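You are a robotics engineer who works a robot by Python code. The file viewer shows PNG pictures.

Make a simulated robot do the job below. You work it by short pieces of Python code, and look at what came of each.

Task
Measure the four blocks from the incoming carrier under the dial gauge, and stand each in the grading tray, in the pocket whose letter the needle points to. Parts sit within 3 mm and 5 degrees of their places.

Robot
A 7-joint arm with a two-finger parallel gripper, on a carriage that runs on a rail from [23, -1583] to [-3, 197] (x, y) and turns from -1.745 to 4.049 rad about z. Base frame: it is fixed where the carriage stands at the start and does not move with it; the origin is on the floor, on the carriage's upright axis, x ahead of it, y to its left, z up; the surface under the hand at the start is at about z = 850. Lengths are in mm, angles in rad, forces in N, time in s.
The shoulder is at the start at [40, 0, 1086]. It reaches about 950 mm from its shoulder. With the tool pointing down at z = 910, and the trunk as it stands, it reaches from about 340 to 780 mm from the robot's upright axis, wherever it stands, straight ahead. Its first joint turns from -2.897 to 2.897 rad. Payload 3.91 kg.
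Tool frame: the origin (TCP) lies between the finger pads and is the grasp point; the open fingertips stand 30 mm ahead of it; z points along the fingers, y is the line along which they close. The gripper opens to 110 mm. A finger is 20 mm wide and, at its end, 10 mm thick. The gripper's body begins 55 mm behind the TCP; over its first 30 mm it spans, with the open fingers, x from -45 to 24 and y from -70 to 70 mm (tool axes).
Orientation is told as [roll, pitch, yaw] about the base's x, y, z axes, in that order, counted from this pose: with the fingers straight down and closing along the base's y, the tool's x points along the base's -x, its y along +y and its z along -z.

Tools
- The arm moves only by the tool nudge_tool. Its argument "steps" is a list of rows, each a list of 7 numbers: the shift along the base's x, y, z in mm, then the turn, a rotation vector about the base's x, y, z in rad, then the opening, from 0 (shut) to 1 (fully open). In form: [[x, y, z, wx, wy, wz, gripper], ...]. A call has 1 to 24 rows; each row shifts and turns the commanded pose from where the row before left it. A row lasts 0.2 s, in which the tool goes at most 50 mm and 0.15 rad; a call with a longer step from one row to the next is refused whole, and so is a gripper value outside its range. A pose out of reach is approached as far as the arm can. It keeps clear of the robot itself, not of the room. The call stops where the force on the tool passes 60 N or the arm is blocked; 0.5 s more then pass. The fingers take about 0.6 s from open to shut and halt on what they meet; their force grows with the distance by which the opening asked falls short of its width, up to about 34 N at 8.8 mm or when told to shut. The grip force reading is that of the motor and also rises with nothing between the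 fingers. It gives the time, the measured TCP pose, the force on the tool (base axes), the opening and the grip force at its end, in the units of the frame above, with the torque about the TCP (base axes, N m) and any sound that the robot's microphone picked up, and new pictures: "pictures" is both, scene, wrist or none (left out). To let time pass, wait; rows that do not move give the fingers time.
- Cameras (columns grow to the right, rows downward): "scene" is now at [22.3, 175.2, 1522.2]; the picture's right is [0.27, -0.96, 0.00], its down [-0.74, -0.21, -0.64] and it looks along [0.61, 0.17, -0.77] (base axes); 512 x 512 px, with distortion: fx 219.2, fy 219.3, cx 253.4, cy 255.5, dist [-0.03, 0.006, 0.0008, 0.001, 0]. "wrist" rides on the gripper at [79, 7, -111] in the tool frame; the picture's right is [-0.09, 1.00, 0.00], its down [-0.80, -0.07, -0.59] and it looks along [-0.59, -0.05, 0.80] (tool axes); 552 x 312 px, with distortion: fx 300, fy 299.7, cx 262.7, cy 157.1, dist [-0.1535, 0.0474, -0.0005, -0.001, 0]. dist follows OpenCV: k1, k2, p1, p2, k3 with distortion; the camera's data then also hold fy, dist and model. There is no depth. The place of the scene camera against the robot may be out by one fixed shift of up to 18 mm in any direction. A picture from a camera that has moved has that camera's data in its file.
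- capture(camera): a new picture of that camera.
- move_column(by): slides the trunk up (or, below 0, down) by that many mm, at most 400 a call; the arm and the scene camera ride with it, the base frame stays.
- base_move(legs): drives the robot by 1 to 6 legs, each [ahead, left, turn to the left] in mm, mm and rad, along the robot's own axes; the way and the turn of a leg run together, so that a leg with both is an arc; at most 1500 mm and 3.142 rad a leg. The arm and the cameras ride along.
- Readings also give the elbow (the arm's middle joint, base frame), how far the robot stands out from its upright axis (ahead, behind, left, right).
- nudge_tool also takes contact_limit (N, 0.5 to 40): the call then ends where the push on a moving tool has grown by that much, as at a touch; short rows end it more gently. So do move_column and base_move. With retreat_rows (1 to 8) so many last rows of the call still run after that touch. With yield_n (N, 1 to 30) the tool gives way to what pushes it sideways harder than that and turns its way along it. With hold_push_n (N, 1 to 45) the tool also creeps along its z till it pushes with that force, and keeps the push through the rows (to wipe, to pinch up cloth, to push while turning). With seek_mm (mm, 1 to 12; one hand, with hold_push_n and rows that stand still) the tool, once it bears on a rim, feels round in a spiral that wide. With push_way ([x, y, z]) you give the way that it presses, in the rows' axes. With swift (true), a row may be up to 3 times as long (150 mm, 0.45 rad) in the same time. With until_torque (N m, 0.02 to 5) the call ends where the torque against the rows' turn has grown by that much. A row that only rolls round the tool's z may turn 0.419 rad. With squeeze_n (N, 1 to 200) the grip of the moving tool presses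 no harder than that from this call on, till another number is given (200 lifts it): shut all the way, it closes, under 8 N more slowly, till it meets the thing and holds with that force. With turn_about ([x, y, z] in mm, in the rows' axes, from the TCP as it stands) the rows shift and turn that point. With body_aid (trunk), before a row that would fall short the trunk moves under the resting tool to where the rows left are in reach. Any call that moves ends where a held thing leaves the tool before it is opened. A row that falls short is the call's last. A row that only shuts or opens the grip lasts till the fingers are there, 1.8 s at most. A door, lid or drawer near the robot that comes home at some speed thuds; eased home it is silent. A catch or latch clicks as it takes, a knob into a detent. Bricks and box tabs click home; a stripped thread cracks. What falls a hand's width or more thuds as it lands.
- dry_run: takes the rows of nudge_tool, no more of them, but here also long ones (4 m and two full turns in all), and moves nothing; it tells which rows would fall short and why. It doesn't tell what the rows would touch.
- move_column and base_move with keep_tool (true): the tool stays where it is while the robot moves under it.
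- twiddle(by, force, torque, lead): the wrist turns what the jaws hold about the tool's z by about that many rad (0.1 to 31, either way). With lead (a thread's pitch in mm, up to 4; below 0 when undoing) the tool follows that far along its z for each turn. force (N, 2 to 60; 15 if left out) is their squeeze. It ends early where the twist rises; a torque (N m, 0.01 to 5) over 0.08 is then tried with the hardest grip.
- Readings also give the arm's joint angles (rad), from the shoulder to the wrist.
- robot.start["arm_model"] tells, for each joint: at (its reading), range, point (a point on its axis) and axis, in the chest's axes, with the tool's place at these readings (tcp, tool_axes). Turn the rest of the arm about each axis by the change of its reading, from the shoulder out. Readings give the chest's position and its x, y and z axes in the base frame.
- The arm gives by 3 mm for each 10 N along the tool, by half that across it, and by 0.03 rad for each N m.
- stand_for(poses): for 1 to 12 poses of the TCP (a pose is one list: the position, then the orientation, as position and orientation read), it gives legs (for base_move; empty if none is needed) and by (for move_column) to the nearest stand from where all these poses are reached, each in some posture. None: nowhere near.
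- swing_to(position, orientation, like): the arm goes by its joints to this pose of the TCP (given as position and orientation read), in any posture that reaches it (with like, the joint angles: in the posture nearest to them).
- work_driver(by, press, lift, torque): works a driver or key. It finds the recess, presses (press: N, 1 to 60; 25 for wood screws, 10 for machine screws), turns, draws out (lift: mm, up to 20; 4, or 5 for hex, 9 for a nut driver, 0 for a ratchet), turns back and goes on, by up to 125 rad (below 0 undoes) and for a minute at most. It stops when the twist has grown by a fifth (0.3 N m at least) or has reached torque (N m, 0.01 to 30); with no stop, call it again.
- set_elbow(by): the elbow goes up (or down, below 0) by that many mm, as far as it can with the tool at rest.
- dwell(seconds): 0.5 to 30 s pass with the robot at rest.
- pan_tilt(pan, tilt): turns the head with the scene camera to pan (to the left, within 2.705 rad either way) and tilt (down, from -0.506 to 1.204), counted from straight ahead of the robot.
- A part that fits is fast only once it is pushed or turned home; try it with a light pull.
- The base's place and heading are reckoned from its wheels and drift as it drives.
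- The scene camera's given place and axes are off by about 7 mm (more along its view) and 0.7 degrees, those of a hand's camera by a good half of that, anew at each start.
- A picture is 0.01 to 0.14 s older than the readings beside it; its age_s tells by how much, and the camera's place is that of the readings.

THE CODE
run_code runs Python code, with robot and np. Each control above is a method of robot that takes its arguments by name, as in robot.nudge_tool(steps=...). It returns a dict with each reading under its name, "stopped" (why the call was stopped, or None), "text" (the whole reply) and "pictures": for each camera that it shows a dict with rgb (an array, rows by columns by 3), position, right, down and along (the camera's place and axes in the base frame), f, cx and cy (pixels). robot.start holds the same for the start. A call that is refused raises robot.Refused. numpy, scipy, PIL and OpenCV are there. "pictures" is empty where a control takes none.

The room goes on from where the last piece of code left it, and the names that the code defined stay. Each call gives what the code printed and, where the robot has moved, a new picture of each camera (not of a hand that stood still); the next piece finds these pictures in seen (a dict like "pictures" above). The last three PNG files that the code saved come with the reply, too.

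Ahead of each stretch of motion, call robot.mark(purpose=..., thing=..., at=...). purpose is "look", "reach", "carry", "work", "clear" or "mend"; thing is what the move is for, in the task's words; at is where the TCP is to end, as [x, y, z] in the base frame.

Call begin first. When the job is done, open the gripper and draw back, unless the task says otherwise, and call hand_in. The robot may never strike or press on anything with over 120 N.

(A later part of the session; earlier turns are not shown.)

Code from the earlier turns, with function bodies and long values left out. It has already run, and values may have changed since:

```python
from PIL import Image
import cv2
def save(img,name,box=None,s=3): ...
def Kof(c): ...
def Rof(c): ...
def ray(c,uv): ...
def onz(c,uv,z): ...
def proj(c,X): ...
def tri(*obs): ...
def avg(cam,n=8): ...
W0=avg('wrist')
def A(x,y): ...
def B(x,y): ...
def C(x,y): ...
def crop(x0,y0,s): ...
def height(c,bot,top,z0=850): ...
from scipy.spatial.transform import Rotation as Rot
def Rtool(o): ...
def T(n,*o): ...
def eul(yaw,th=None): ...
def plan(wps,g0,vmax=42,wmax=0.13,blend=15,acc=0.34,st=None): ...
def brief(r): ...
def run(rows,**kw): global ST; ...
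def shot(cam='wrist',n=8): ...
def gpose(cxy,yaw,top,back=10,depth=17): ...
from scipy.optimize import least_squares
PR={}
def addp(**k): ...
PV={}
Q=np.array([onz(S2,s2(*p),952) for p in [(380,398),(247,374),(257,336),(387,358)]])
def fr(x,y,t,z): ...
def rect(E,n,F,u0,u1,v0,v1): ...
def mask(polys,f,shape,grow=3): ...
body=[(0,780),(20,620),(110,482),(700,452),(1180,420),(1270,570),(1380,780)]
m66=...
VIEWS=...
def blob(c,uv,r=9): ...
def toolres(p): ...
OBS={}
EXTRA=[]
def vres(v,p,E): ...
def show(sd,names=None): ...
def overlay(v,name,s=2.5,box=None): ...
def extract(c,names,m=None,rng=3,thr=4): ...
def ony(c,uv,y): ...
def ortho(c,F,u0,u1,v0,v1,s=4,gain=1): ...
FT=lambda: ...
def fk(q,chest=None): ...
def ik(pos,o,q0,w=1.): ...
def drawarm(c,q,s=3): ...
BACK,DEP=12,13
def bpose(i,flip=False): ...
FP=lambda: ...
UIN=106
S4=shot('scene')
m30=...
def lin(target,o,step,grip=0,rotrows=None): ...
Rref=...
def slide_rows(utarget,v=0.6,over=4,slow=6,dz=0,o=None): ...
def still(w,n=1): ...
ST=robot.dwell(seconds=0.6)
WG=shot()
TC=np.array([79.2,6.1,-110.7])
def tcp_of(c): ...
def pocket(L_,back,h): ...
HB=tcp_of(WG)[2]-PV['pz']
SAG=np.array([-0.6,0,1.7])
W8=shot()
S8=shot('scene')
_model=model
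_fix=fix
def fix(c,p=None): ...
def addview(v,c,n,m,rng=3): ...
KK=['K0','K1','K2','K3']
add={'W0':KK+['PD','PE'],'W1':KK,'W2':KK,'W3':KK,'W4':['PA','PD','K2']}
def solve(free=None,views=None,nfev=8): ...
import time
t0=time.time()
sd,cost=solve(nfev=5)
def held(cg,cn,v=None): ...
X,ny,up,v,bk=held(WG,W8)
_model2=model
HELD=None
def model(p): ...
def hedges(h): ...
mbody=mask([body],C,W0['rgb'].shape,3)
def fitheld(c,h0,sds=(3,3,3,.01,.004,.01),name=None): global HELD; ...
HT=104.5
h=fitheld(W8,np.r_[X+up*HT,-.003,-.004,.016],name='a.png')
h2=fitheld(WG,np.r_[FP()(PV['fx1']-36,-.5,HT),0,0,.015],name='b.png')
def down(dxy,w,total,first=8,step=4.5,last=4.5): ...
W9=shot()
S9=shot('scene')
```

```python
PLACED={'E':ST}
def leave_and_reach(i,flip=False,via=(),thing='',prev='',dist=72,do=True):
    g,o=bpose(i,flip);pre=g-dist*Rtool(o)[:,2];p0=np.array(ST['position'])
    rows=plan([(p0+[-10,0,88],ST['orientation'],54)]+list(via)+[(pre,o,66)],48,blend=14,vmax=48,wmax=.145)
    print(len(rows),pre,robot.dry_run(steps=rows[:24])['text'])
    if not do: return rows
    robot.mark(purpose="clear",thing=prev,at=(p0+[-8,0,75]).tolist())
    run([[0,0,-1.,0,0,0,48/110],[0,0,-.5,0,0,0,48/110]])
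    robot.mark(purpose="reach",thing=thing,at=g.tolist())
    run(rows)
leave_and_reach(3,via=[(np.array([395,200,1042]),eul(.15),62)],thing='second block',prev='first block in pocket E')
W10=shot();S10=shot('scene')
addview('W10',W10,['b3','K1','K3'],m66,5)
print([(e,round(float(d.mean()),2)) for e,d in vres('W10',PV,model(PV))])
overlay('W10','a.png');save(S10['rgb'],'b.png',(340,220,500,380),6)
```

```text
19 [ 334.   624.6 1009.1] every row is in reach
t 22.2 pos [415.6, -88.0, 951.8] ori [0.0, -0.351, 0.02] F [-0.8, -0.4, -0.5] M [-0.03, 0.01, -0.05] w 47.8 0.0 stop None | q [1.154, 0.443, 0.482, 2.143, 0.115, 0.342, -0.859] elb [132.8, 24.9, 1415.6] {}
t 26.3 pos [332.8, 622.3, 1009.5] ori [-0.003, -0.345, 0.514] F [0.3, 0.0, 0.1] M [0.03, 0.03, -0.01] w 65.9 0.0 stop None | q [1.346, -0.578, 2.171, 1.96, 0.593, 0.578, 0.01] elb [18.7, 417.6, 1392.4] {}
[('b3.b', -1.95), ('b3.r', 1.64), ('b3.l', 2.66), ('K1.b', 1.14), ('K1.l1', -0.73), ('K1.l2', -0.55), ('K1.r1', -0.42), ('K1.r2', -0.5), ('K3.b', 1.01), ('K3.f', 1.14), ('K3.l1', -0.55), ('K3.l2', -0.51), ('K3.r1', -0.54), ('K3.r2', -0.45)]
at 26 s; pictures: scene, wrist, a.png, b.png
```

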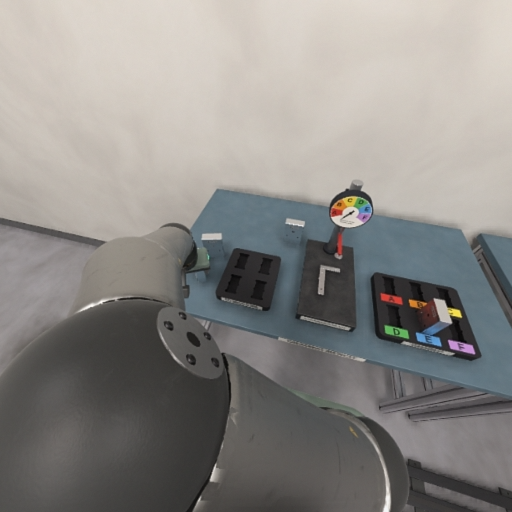

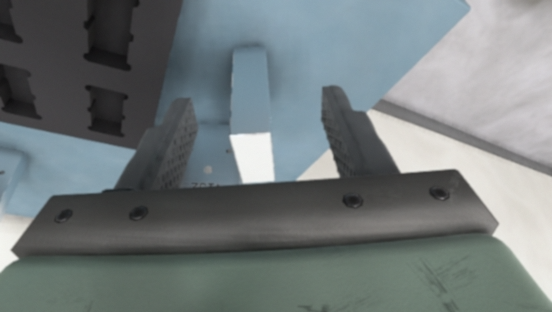

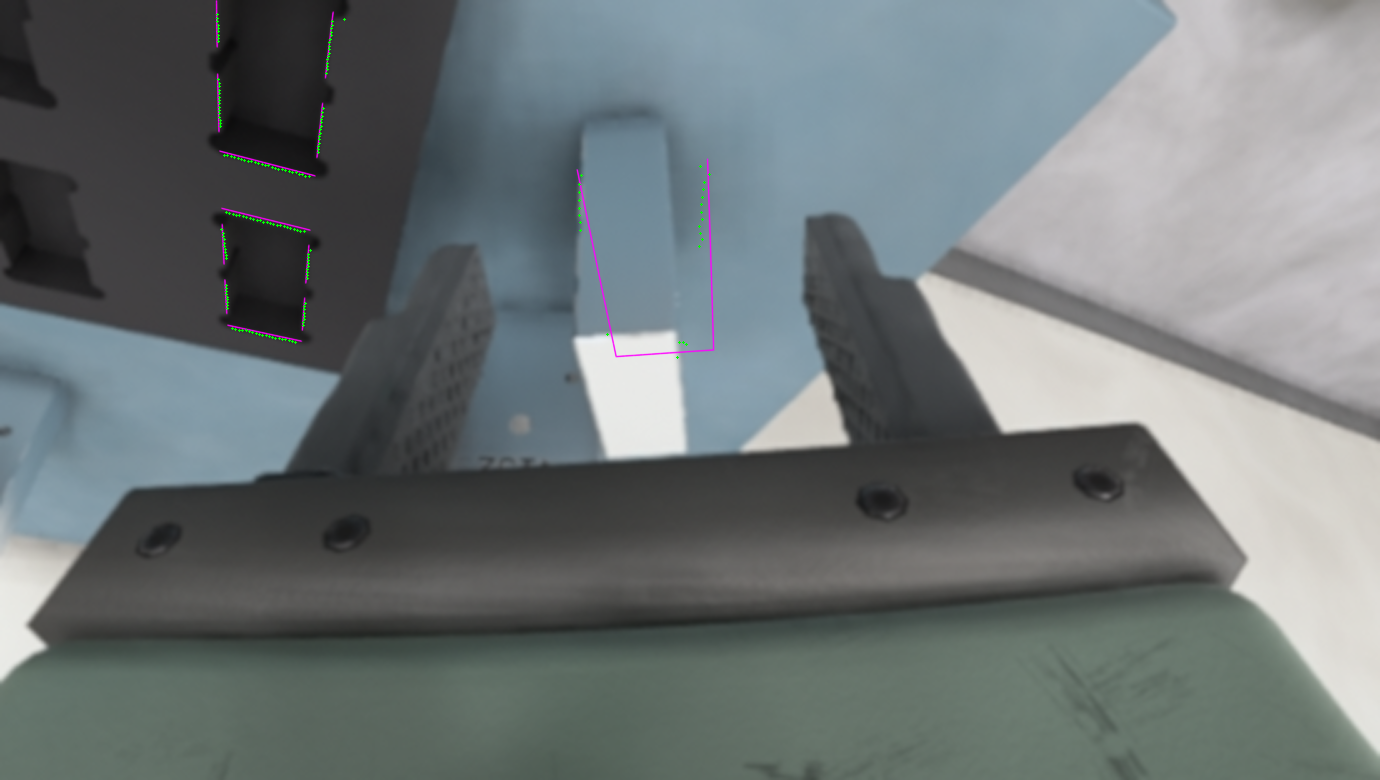

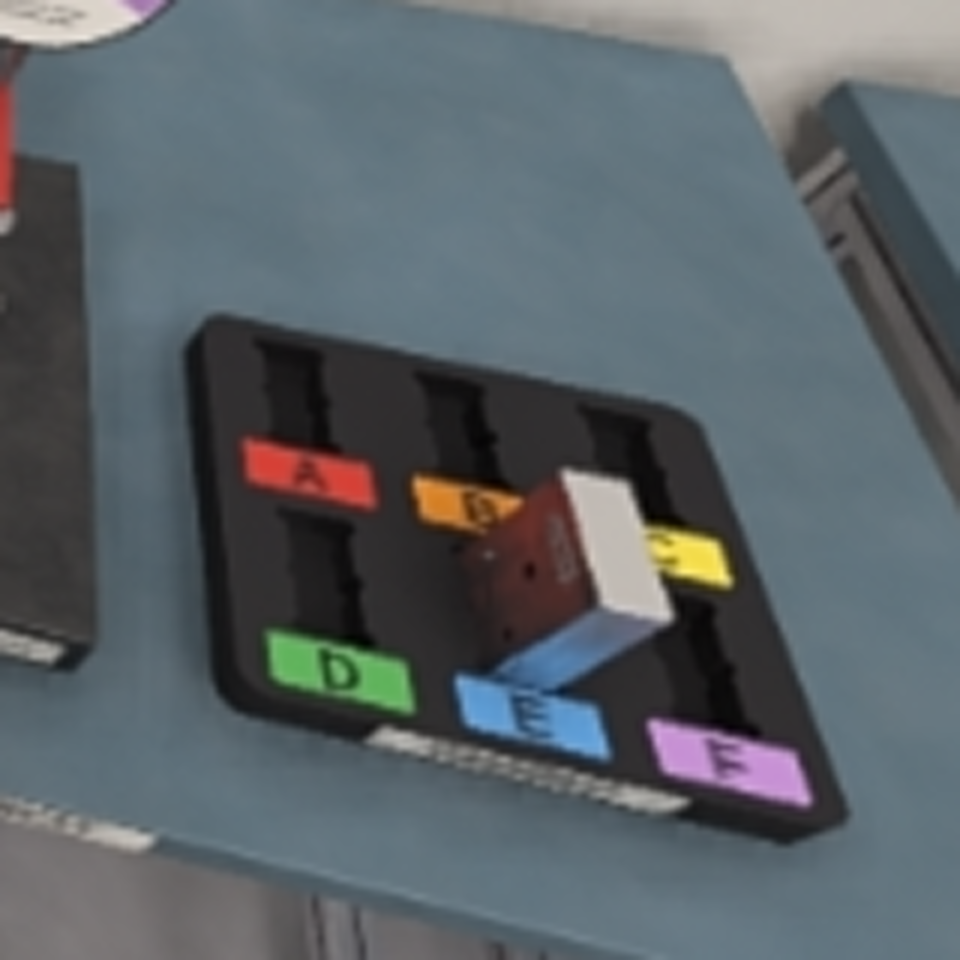

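```python
print(ST['text'])
cc=fix(W10)
print('top near',onz(cc,C(574,339),954),onz(cc,C(677,331),954),'top far',onz(cc,C(607,458),954),onz(cc,C(686,453),954))
print('bottom near',onz(cc,C(583,122),849.5),onz(cc,C(664,116),849.5))
print('old',model(PV)['b3.f'])
ims=[cv2.resize(c['rgb'][215:315,160:260],None,fx=6,fy=6,interpolation=cv2.INTER_CUBIC) for c in (S4,S8,S9,S10)]
Image.fromarray(np.vstack([np.hstack(ims[:2]),np.hstack(ims[2:])])).save('a.png')
save(W10['rgb'],'b.png',(150,20,350,200),6)
```

```text
t: 26.3
position: [332.8, 622.3, 1009.5]
orientation: [-0.003, -0.345, 0.514]
force: [0.3, 0.0, 0.1]
ft_torque: [0.03, 0.03, -0.01]
gripper_width: 65.9
gripper_force: 0.0
joint angles: [1.346, -0.578, 2.171, 1.96, 0.593, 0.578, 0.01]
elbow: [18.7, 417.6, 1392.4]
joints allow a turn about the tool's z of: [0.524, -3.316]
trunk travel left (down, up): [-532.0, 58.0]
robot x, y, heading: [-3.9, 190.9, -0.0]
stands out: [374.0, 209.0, 481.0, 1988.0]
chest position: [-2.2, 193.2, 1086.8]
chest axes: [[1.0, 0.0, -0.0001], [0.0, 1.0, 0.0], [0.0001, 0.0, 1.0]]
head pan, tilt: [0.274, 0.88]
top near [401.9 632.9 954. ] [386.8 659.2 954. ] top far [465.7 668.5 954. ] [451.2 694.3 954. ]
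bottom near [402.6 632.4 849.5] [388.  659.4 849.5]
old (array([341.9, 612.2, 954.5]), array([327.5, 637.9, 954.5]))
at 26 s; pictures: a.png, b.png
```

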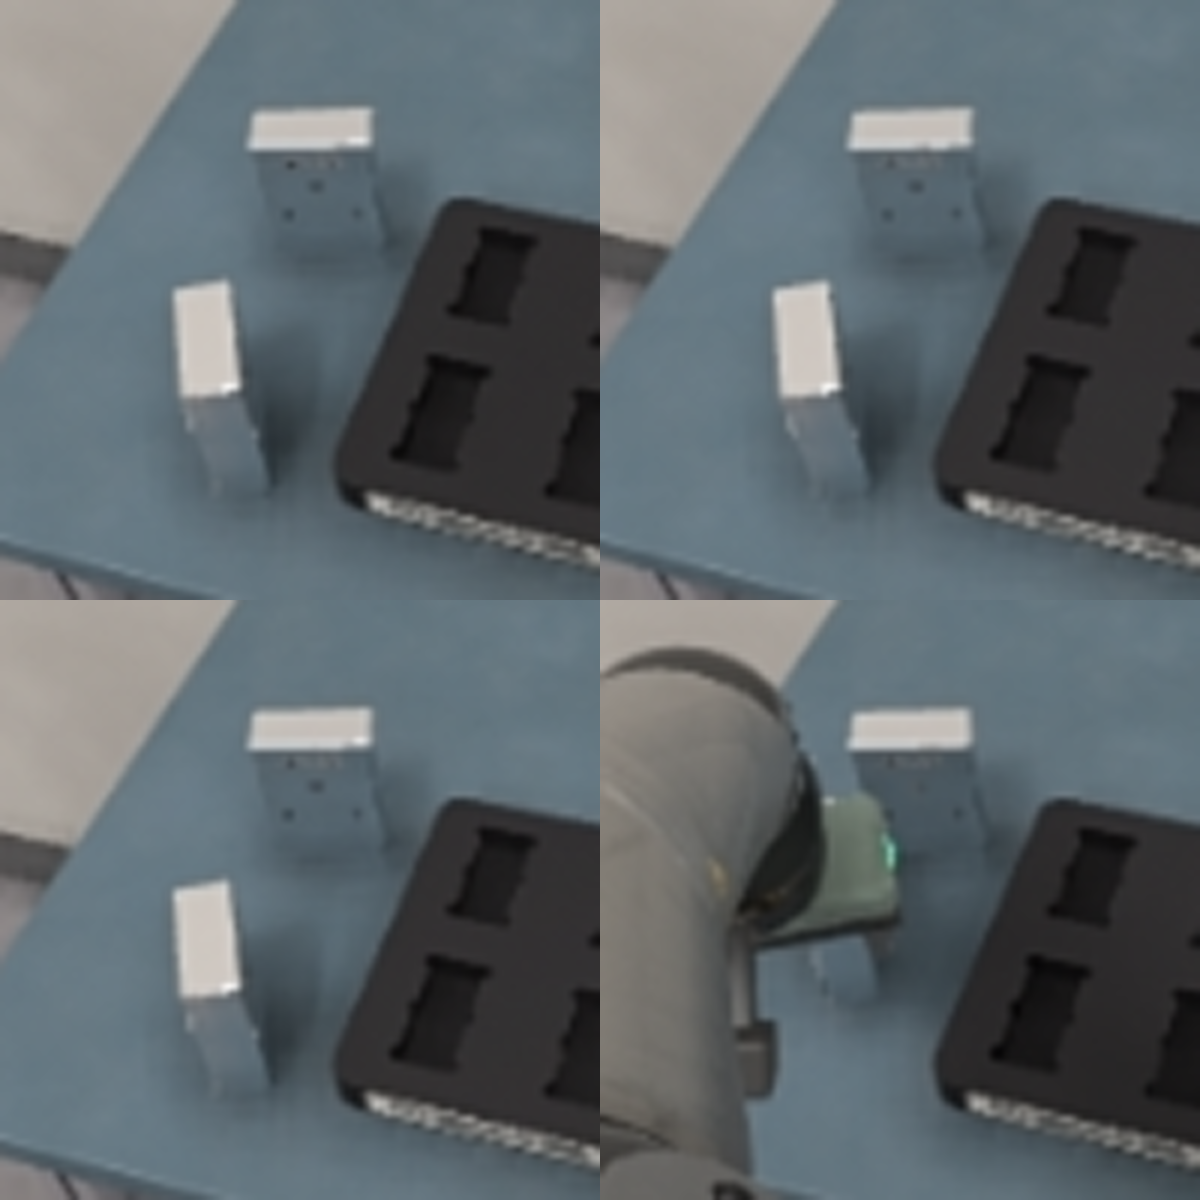

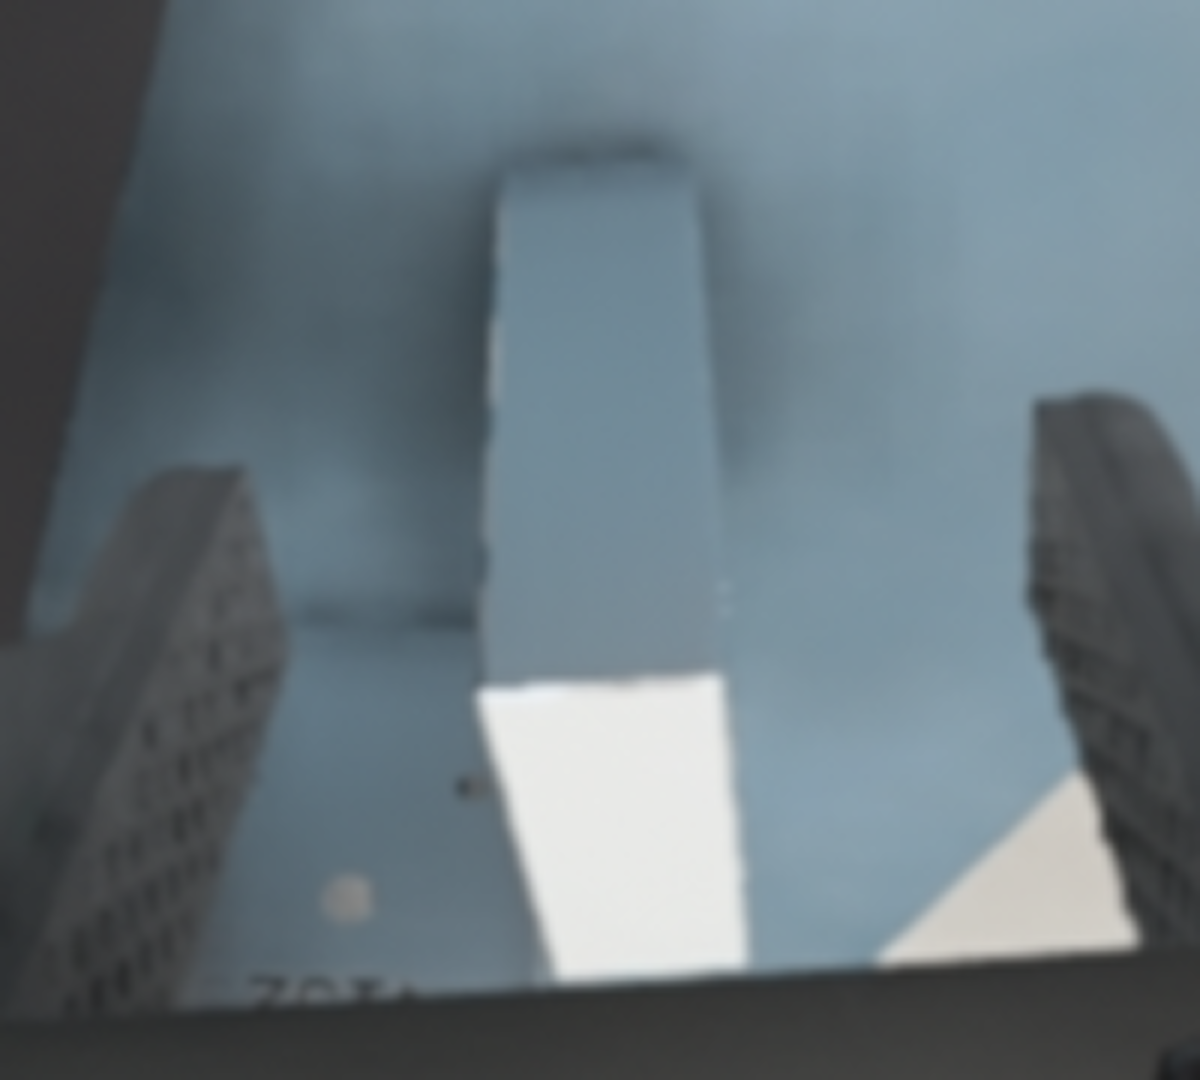

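```python
def drop_edges(prefix):
    for v in OBS:
        OBS[v]=[o for o in OBS[v] if not o[0].startswith(prefix)]
        c,n,m=VIEWS[v];VIEWS[v]=(c,[x for x in n if not (x if isinstance(x,str) else x[0]).startswith(prefix)],m)
drop_edges('b3')
PV.update(b3x=426,b3y=663.7,b3t=.505,b3z=953.5);PR.update(b3x=(426,30),b3y=(663,30),b3z=(953.5,1.2))
addview('W10',W10,['b3.f','b3.l','b3.r','K1','K3'],m66,3)
def local(v,i): return [n for n in PR if n.startswith(v+'_')]+[f'b{i}{x}' for x in 'xytz']
sd,_=solve(local('W10',3),['W10']);show(sd)
g,o=bpose(3);pre=g-62*Rtool(o)[:,2];print(g,pre)
robot.mark(purpose="reach",thing="second block",at=g.tolist())
run(plan([(pre,o,66)],66))
W11=shot()
addview('W11',W11,['b3','K1','K3'],m66,5)
print([(e,round(float(d.mean()),2)) for e,d in vres('W11',PV,model(PV))])
overlay('W11','a.png')
```

```text
W10_x -0.5±0.4; W10_rx -0.0003±0.0009; W10_y -0.3±0.3; W10_ry 0.0008±0.0008; W10_z -0.5±0.4; W10_rz -0.0008±0.0008; b3x 424.7±0.8; b3y 662.5±0.4; b3t 0.5089±0.0044; b3z 953.7±0.7
[414.3 656.7 940.7] [395.7 646.3 999. ]
t 27.7 pos [396.6, 648.3, 997.0] ori [0.009, -0.347, 0.509] F [0.2, -0.3, 0.1] M [0.01, -0.01, 0.0] w 65.9 0.0 stop None | q [1.538, -0.7, 2.239, 1.78, 0.702, 0.644, -0.108] elb [57.4, 458.0, 1362.0] {}
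[('K1.b', 1.06), ('K3.b', 1.34), ('K3.f', 1.42), ('K3.l1', 3.74), ('K3.l2', 3.3), ('K3.r1', 4.15), ('K3.r2', 3.65)]
at 28 s; pictures: scene, wrist, a.png
```

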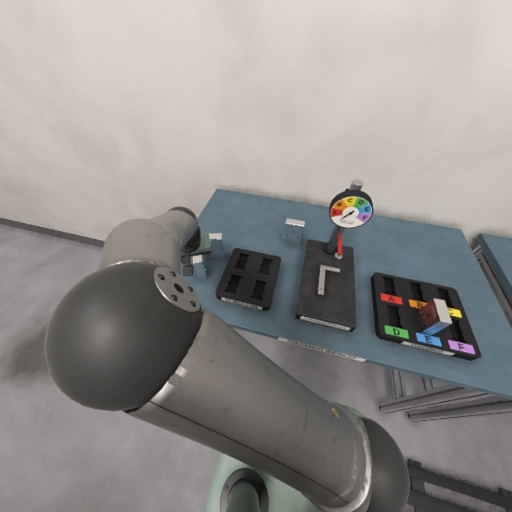

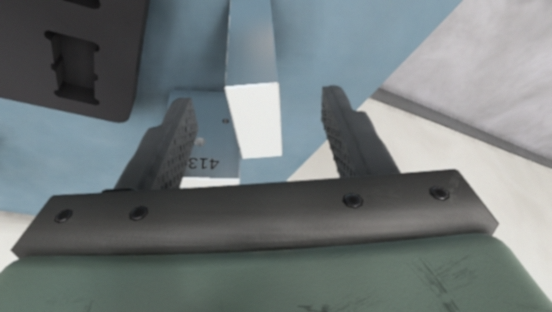

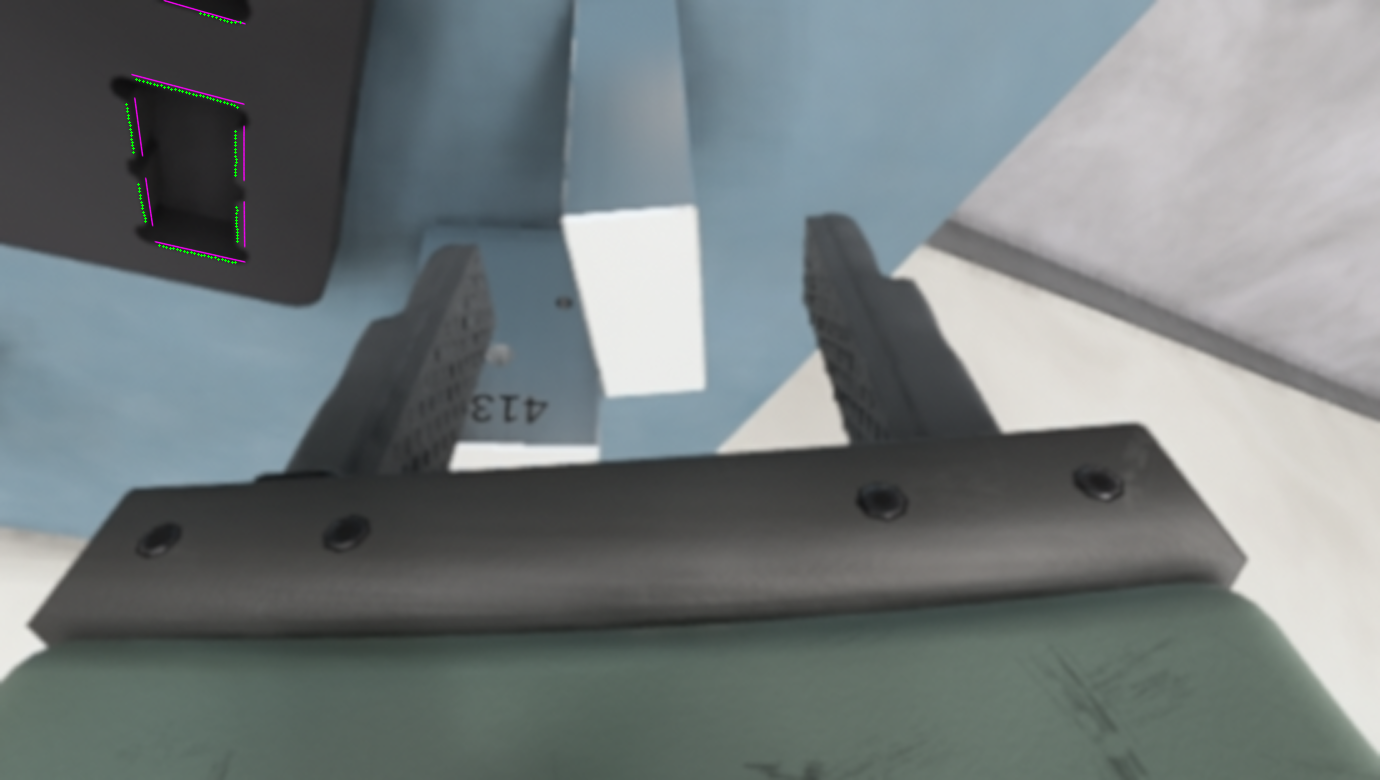

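```python
r=robot.capture(camera='wrist');brief(r);print(r['pictures']['wrist']['position'],W11['position'],r['pictures']['wrist']['age_s'])
for c in (W8,W9,W10,W11):
    st=c['st'];Rt=Rtool(st['orientation']);Rc=Rt.T@Rof(c)
    _,t,Rk=fk(st['joint angles'],st['chest position'])
    print(Rt.T@(c['position']-st['position']),1000*Rot.from_matrix(Rc@Rref.T).as_rotvec(),'fk',t-st['position'],1000*Rot.from_matrix(Rk@Rt.T).as_rotvec())
cc=fix(W11)
Q=np.array([onz(cc,C(*q),953.7) for q in [(562,217),(696,206),(705,388),(607,396)]]);print(Q,Q.mean(0))
print(cv2.phaseCorrelate(W11['rgb'][:130,:150].mean(2),r['pictures']['wrist']['rgb'][:130,:150].mean(2)),cv2.phaseCorrelate(W11['rgb'][:130,:150].mean(2),seen['wrist']['rgb'][:130,:150].mean(2)))
S11=shot('scene');print(cv2.phaseCorrelate(S11['rgb'][240:320,215:360].mean(2),S8['rgb'][240:320,215:360].mean(2)),cv2.phaseCorrelate(S11['rgb'][245:315,215:290].mean(2),S8['rgb'][245:315,215:290].mean(2)))
print((proj(cc,[model(PV)['b3.f'][0],model(PV)['b3.f'][1],model(PV)['b3.b'][1],model(PV)['b3.b'][0]])+.5)*2.5)
```

```text
Traceback (most recent call last):
  File "code24", line 2, in <module>
    r=robot.capture(camera='wrist');brief(r);print(r['pictures']['wrist']['position'],W11['position'],r['pictures']['wrist']['age_s'])
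                                    ~~~~~^^^
  File "code7", line 32, in brief
    def brief(r): print('t',r['t'],'pos',r['position'],'ori',r['orientation'],'F',r['force'],'M',r['ft_torque'],'w',r['gripper_width'],r['gripper_force'],'stop',r['stopped'],'| q',r['joint angles'],'elb',r['elbow'],{k:v for k,v in r.items() if 'sound' in k or 'mean' in k or 'hear' in k})
                            ~^^^^^
KeyError: 't'
at 28 s; pictures: none, as the robot has not moved
```

```python
print(r['pictures']['wrist']['position'],W11['position'],r['pictures']['wrist']['age_s'])
for c in (W8,W9,W10,W11):
    st=c['st'];Rt=Rtool(st['orientation']);Rc=Rt.T@Rof(c)
    _,t,Rk=fk(st['joint angles'],st['chest position'])
    print(Rt.T@(c['position']-st['position']),1000*Rot.from_matrix(Rc@Rref.T).as_rotvec(),'fk',t-st['position'],1000*Rot.from_matrix(Rk@Rt.T).as_rotvec())
cc=fix(W11)
Q=np.array([onz(cc,C(*q),953.7) for q in [(562,217),(696,206),(705,388),(607,396)]]);print(Q,Q.mean(0))
print(cv2.phaseCorrelate(W11['rgb'][:128,:128].mean(2),r['pictures']['wrist']['rgb'][:128,:128].mean(2)))
S11=shot('scene');print(S11['position'],S8['position'],cv2.phaseCorrelate(S11['rgb'][240:320,215:359].mean(2),S8['rgb'][240:320,215:359].mean(2)))
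print((proj(cc,[model(PV)['b3.f'][0],model(PV)['b3.f'][1],model(PV)['b3.b'][1],model(PV)['b3.b'][0]])+.5)*2.5)
```

```text
[ 294.4  595.5 1075.4] [ 294.4  595.5 1075.4] 0.123
[  79.3    5.6 -110.9] [ 1.8 -0.4  1.3] fk [ 1.1  0.7 -0. ] [-2.2 -1.7  1. ]
[  79.3    5.2 -112.6] [ 0.7 -0.7  1.2] fk [ 0.2 -0.5  0.3] [-0.6  0.4 -0.5]
[  79.     7.7 -110. ] [ 0.3 -2.8 -0.1] fk [ 1.   1.1 -1.3] [ 0.1 -0.2  0.1]
[  81.5    4.7 -112.8] [ 3.3 -1.9  0.6] fk [-0.1 -1.1 -0. ] [-1.3 -1.  -0.7]
[[410.3 633.1 953.7]
 [395.9 659.3 953.7]
 [459.3 694.5 953.7]
 [474.  668.9 953.7]] [434.9 663.9 953.7]
((-0.03136814859399806, 0.003371868553770696), 1.0134358747384993)
[  19.6  367.9 1523.3] [  19.8  368.  1522.9] ((-0.09744409529717757, -0.07818414167602583), 0.9555364523556457)
[[573.3 185.4]
 [711.3 173.3]
 [717.  368.6]
 [615.5 376.3]]
at 28 s; pictures: none, as the robot has not moved
```

```python
ST=robot.dwell(seconds=0.5);brief(ST)
W12=shot();print(W12['position'])
def shift(a_,b_,box):
    x0,y0,x1,y1=box;A_=a_['rgb'].mean(2).astype(np.float32);B_=b_['rgb'].mean(2).astype(np.float32)
    M=np.eye(2,3,dtype=np.float32);cv2.findTransformECC(A_[y0:y1,x0:x1],B_[y0:y1,x0:x1],M,cv2.MOTION_TRANSLATION);return M[:,2].round(2).tolist()
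print('carrier',shift(W11,W12,(20,10,150,130)),'block',shift(W11,W12,(215,70,295,165)))
del OBS['W11'],VIEWS['W11']
drop_edges('b3');PV.update(b3x=434,b3y=664)
addview('W12',W12,['b3','K1','K3'],m66,5)
print([(e,round(float(d.mean()),2)) for e,d in vres('W12',PV,model(PV))])
overlay('W12','a.png')
```

```text
t 28.2 pos [394.8, 646.6, 996.9] ori [0.009, -0.347, 0.509] F [-0.4, -0.1, -0.4] M [0.02, 0.01, 0.02] w 65.9 0.1 stop None | q [1.539, -0.7, 2.241, 1.78, 0.703, 0.642, -0.108] elb [57.4, 458.0, 1362.0] {'mean force': [0.01, 0.08, -0.2]}
[ 294.4  597.  1073.5]
carrier [-0.38999998569488525, 0.15000000596046448] block [-0.12999999523162842, 0.4000000059604645]
[('b3.f', -1.23), ('b3.b', -0.24), ('b3.r', -1.45), ('b3.l', -1.4), ('K1.b', -0.25), ('K3.b', -0.15), ('K3.f', -0.16), ('K3.l1', 0.88), ('K3.l2', 0.75), ('K3.r1', 0.87), ('K3.r2', 0.65)]
at 28 s; pictures: scene, wrist, a.png
```

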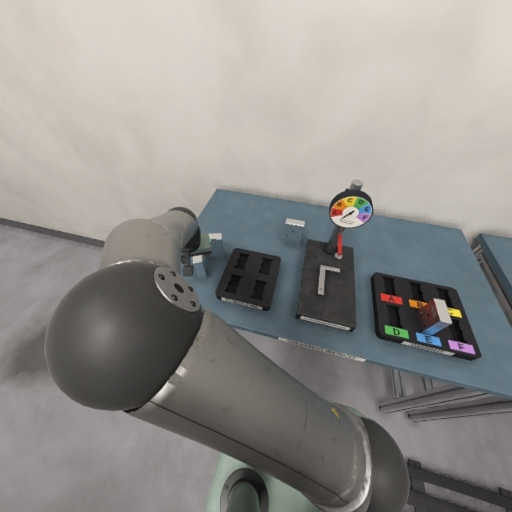

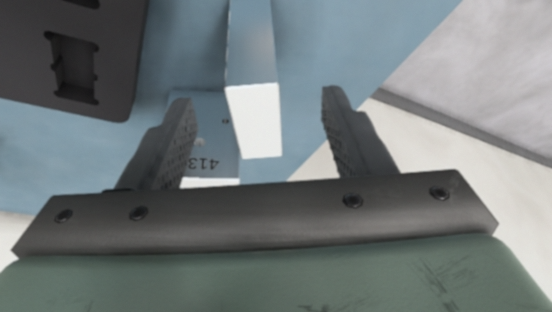

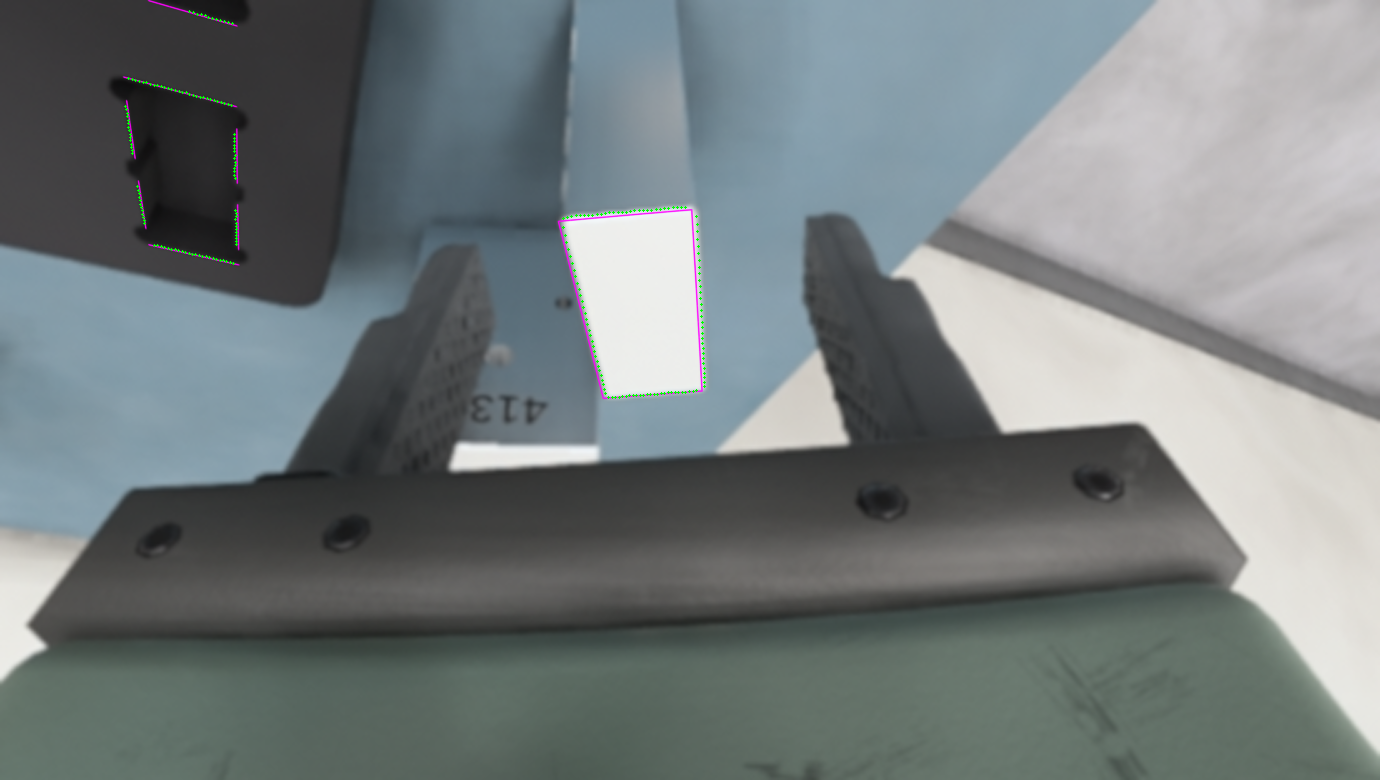

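```python
for n in PR:
    if n[0]=='W' and n[-2:] in('_x','_y','_z'): PR[n]=(0,.8)
def addview(v,c,n,m,rng=3):
    c['id']=v;VIEWS[v]=(c,n,m)
    if v[0]=='W':
        for x in 'xyz': addp(**{v+'_'+x:(0,.8),v+'_r'+x:(0,.001)})
    OBS[v]=extract(c,n,m,rng,thr=2.5)
sd,_=solve(local('W12',3),['W12']);show(sd)
TC=np.array([79.2,6.3,-111.])
def tcp_fit(c): return fix(c)['position']-Rtool(c['st']['orientation'])@(TC+[PV['wt'+x] for x in 'xyz'])
def st_fit(c): return {'position':tcp_fit(c),'orientation':c['st']['orientation']}
print(tcp_fit(W12))
g,o=bpose(3);print(g)
robot.mark(purpose="reach",thing="second block",at=g.tolist())
run(plan([(g,o,50)],66,st=st_fit(W12)))
W13=shot();save(W13['rgb'],'a.png',None,2.5)
```

```text
W12_x 0.2±0.4; W12_rx -0.0001±0.0009; W12_y 0.6±0.3; W12_ry 0.0002±0.0009; W12_z -0.0±0.5; W12_rz 0.0001±0.0010; b3x 432.6±0.5; b3y 664.8±0.3; b3t 0.5093±0.0032; b3z 954.2±0.5
[395.2 647.6 996. ]
[422.1 658.9 941.2]
t 29.5 pos [423.8, 661.0, 943.5] ori [-0.005, -0.353, 0.506] F [0.0, 0.0, -0.8] M [-0.01, -0.04, 0.0] w 49.2 0.3 stop None | q [1.607, -0.855, 2.265, 1.709, 0.864, 0.618, -0.209] elb [76.9, 493.7, 1316.3] {}
at 30 s; pictures: scene, wrist, a.png
```

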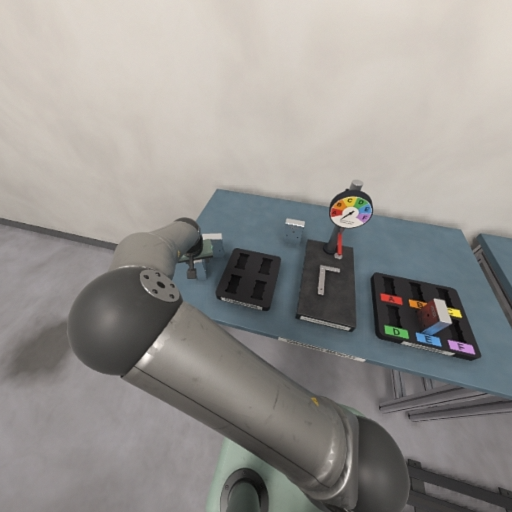

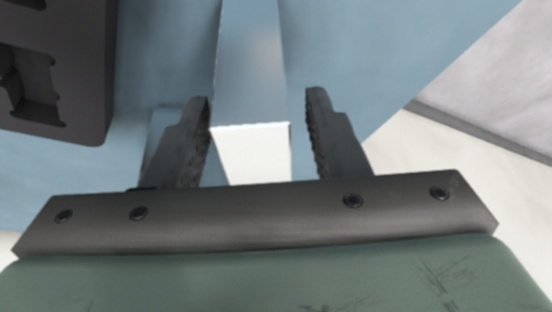

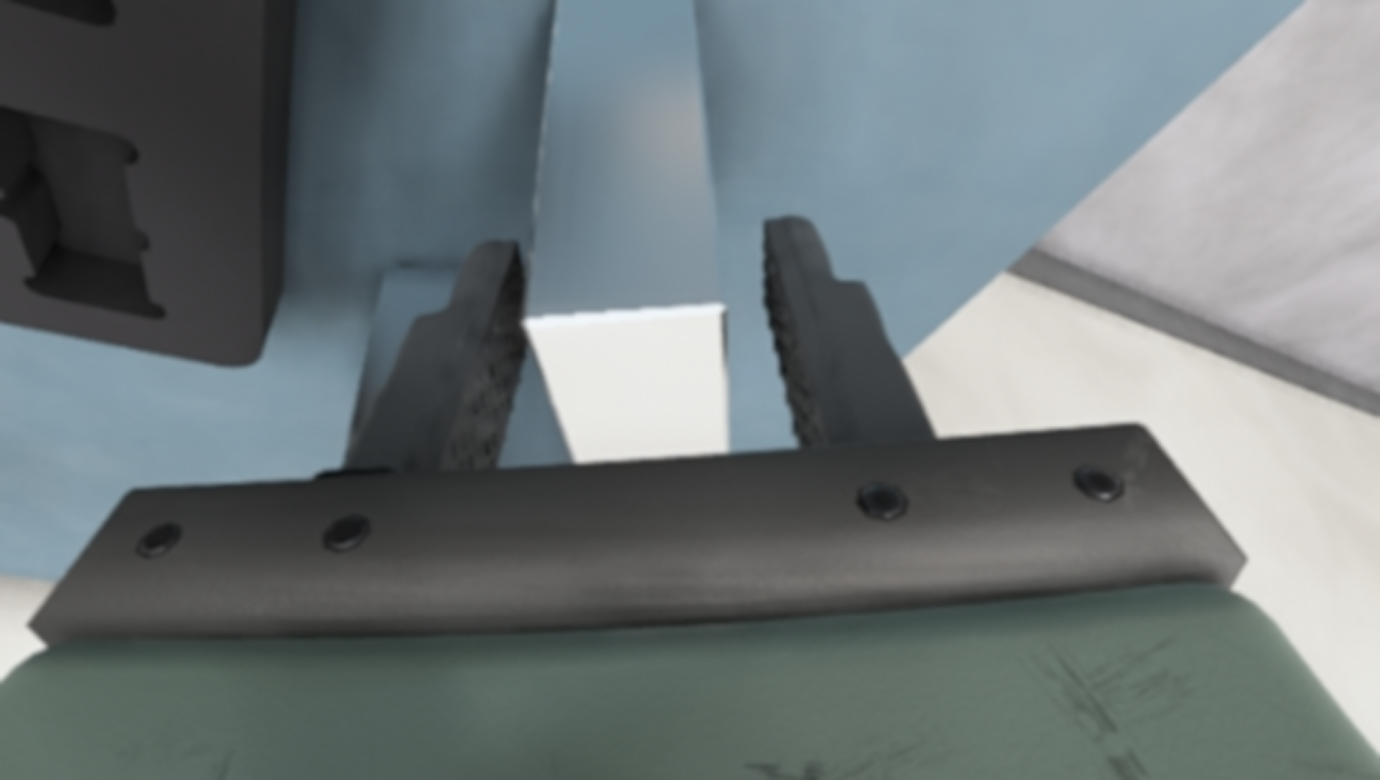

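```python
def to_gauge(thing,via=(),lift=1018):
    global HB,GR
    run(still(0));GR=ST
    assert 28<ST['gripper_width']<31.5
    p0=np.array(ST['position']);HB=p0[2]-848.3
    tgt=FP()(UIN-BACK,-4,HB+8)+SAG;og=eul(PV['pth'])+[0,-.003,0]
    rows=plan([(np.r_[p0[:2],lift],ST['orientation'],0)]+list(via)+[(np.r_[tgt[:2],1024],og,0),(tgt,og,0)],0,blend=12,vmax=46,wmax=.14)
    t=robot.dry_run(steps=rows[:24])['text'];print(len(rows),tgt,t);assert 'every row' in t
    robot.mark(purpose="carry",thing=thing+" to the dial gauge",at=FP()(UIN-BACK,-2.5,HB).tolist())
    run(rows)
to_gauge('second block')
W14=shot();addview('W14',W14,['f1','LA','PA','K2',('pl.r',0,.8),('pl.l',0,.9)],m30,4)
def vfit(v):
    solve([n for n in PR if n.startswith(v+'_')],[v]);c,n,m=VIEWS[v];OBS[v]=extract(c,n,m,2,thr=2.5);solve([n for n in PR if n.startswith(v+'_')],[v])
    print(v,np.array([PV[v+'_'+x] for x in 'xyz']),len(OBS[v]),[(e,round(float(d.mean()),2)) for e,d in vres(v,PV,model(PV)) if abs(d.mean())>.5],'tcp',tcp_fit(c))
vfit('W14');overlay('W14','a.png')
```

```text
t 30.4 pos [422.9, 659.5, 943.5] ori [0.0, -0.354, 0.504] F [-0.3, -0.9, 0.0] M [0.01, 0.04, 0.01] w 29.7 33.8 stop None | q [1.611, -0.852, 2.269, 1.712, 0.867, 0.616, -0.215] elb [73.7, 493.8, 1317.4] {'mean force': [-0.13, 0.03, -0.31]}
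15 [442.5 208.5 992.7] every row is in reach
t 33.8 pos [442.7, 209.3, 992.7] ori [-0.008, -0.351, 0.021] F [-0.6, 0.0, -5.9] M [-0.01, 0.05, 0.0] w 29.7 34.2 stop None | q [2.094, -0.316, 2.035, 2.365, 0.824, 0.384, -0.744] elb [135.5, 293.1, 1444.2] {}
W14 [-0.7 -0.7  0.9] 19 [] tcp [442.9 207.2 992.3]
at 34 s; pictures: scene, wrist, a.png
```

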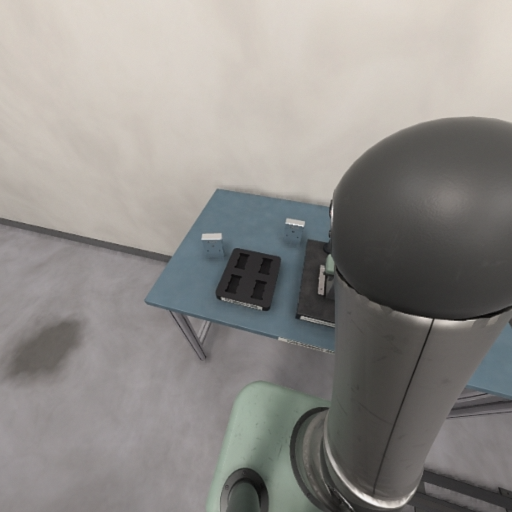

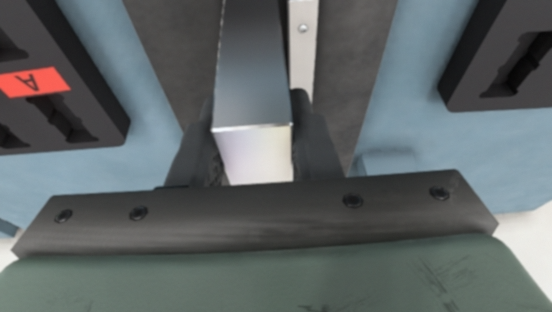

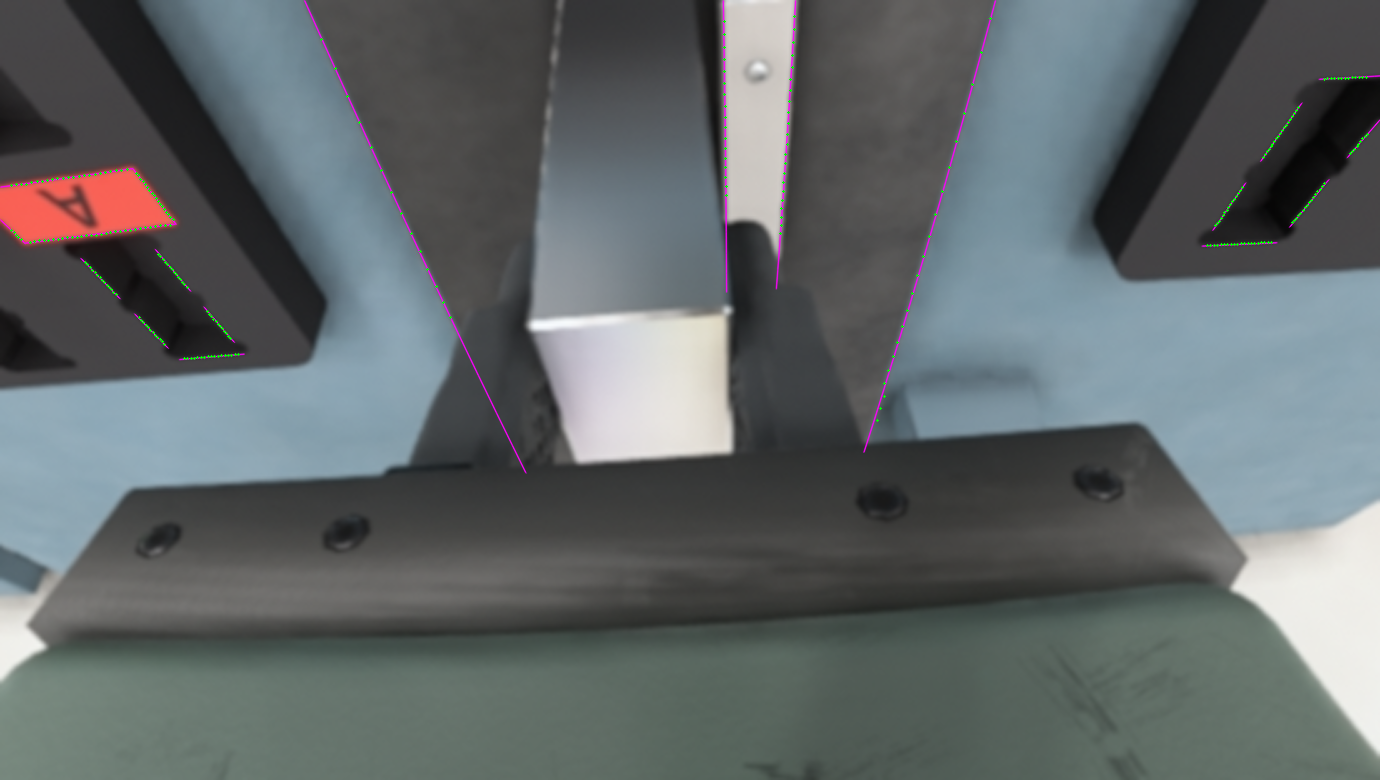

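```python
robot.mark(purpose="look",thing="dial gauge: elbow out of the line of sight",at=list(ST['position']))
ST=robot.set_elbow(by=30);print(ST['text'])
```

```text
t: 34.5
position: [445.1, 207.6, 993.1]
orientation: [-0.008, -0.351, 0.019]
force: [0.9, 0.4, -5.9]
ft_torque: [0.0, 0.07, -0.01]
gripper_width: 29.7
gripper_force: 34.0
joint angles: [2.211, -0.262, 2.175, 2.365, 0.677, 0.337, -0.611]
elbow: [132.0, 268.3, 1448.3]
out of reach, approached as far as the arm can: row 1
trunk travel left (down, up): [-532.0, 58.0]
robot x, y, heading: [-3.9, 190.9, -0.0]
stands out: [469.0, 209.0, 263.0, 1988.0]
chest position: [-2.5, 191.9, 1087.2]
chest axes: [[1.0, 0.0001, -0.0002], [-0.0001, 1.0, 0.0002], [0.0002, -0.0002, 1.0]]
head pan, tilt: [0.274, 0.88]
at 35 s; pictures: scene, wrist
```

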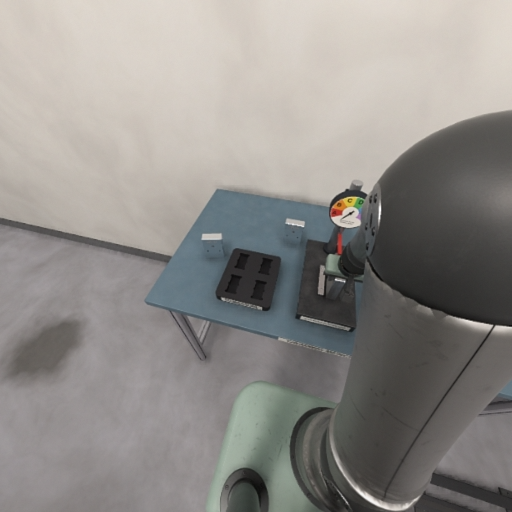

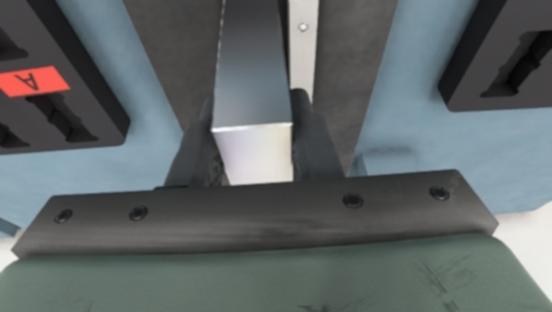

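```python
q=np.array(ST['joint angles']);pn=np.array(ST['position'])
for x in np.linspace(445,487,8): q,e=ik(np.array([x,212,983]),eul(.015),q,1)
print(q.round(2).tolist(),fk(q)[0][3]);ims=[drawarm(shot('scene'),ST['joint angles']),drawarm(S10,q)]
def ik3(pos,o,q0,q3):
    Rt=Rtool(o)
    def r(q):
        _,t,R=fk(q);return np.r_[t-pos,300*Rot.from_matrix(R@Rt.T).as_rotvec(),300*(q[2]-q3)]
    return least_squares(r,q0).x
for q3 in (2.3,2.4,2.5,2.56):
    q=ik3(np.array([487,212,983]),eul(.015),q,q3);print(q.round(2).tolist(),fk(q)[0][3])
    if q3 in (2.4,2.56): ims.append(drawarm(S10,q))
Image.fromarray(np.vstack([np.hstack(ims[:2]),np.hstack(ims[2:])])).save('a.png')
qa=np.array(ST['joint angles'])
for like in ([0.41,0.195,0.485,2.368,-0.379,0.276,0.384],[.9,.25,.95,2.36,-.6,.35,.6]):
    qb,_=ik(pn+[0,0,25],eul(.015),like);print(qb.round(2).tolist())
    for t in np.linspace(0,1,7):
        P_,tc,R=fk(qa+(qb-qa)*t);print(tc,P_[3],np.degrees(Rot.from_matrix(R@Rtool(eul(.015)).T).as_rotvec()))
```

```text
[2.35, -0.38, 2.3, 2.24, 0.79, 0.39, -0.69] [ 172.5  288.2 1431.2]
[2.35, -0.38, 2.3, 2.24, 0.79, 0.39, -0.69] [ 172.5  288.  1431.3]
[2.44, -0.35, 2.4, 2.24, 0.69, 0.36, -0.6] [ 172.4  273.5 1435.1]
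[2.52, -0.32, 2.5, 2.24, 0.59, 0.33, -0.51] [ 172.4  260.7 1437.8]
[2.57, -0.31, 2.56, 2.24, 0.53, 0.32, -0.45] [ 172.4  253.7 1439.1]
[0.48, 0.12, 0.55, 2.34, -0.22, 0.36, 0.23]
[444.2 206.7 992.6] [ 133.6  268.9 1448.7] [-0.3 -0.1  0.1]
[ 447.1  210.5 1026.9] [ 101.   261.3 1457.3] [-1.1 -3.6  0.7]
[ 447.3  212.7 1051. ] [  78.5  242.8 1463.5] [-0.4 -5.9  0.9]
[ 446.7  212.7 1061.8] [  69.2  218.9 1466.8] [ 0.8 -6.6  0.7]
[ 446.4  211.4 1058.5] [  73.9  195.7 1467.3] [ 1.8 -5.6  0.4]
[ 446.1  209.7 1042.6] [  90.5  179.1 1465.2] [ 1.7 -3.2  0.1]
[ 445.1  207.6 1018.1] [ 115.3  173.8 1460.7] [-0. -0. -0.]
[0.95, 0.2, 1.06, 2.34, -0.52, 0.4, 0.51]
[444.2 206.7 992.6] [ 133.6  268.9 1448.7] [-0.3 -0.1  0.1]
[ 443.9  211.6 1022.1] [ 104.3  254.9 1457.9] [-0.7 -2.3  0.8]
[ 442.4  213.5 1042.9] [  84.2  232.6 1464. ] [-0.3 -3.7  1. ]
[ 441.2  212.8 1053.2] [  75.3  205.6 1467. ] [ 0.3 -4.1  0.8]
[ 441.3  210.7 1052.2] [  78.6  177.7 1466.6] [ 0.9 -3.6  0.5]
[ 442.9  208.6 1040. ] [  93.6  153.3 1463. ] [ 0.9 -2.1  0.2]
[ 445.1  207.6 1018.1] [ 118.6  135.9 1456.2] [-0. -0. -0.]
at 35 s; pictures: a.png
```

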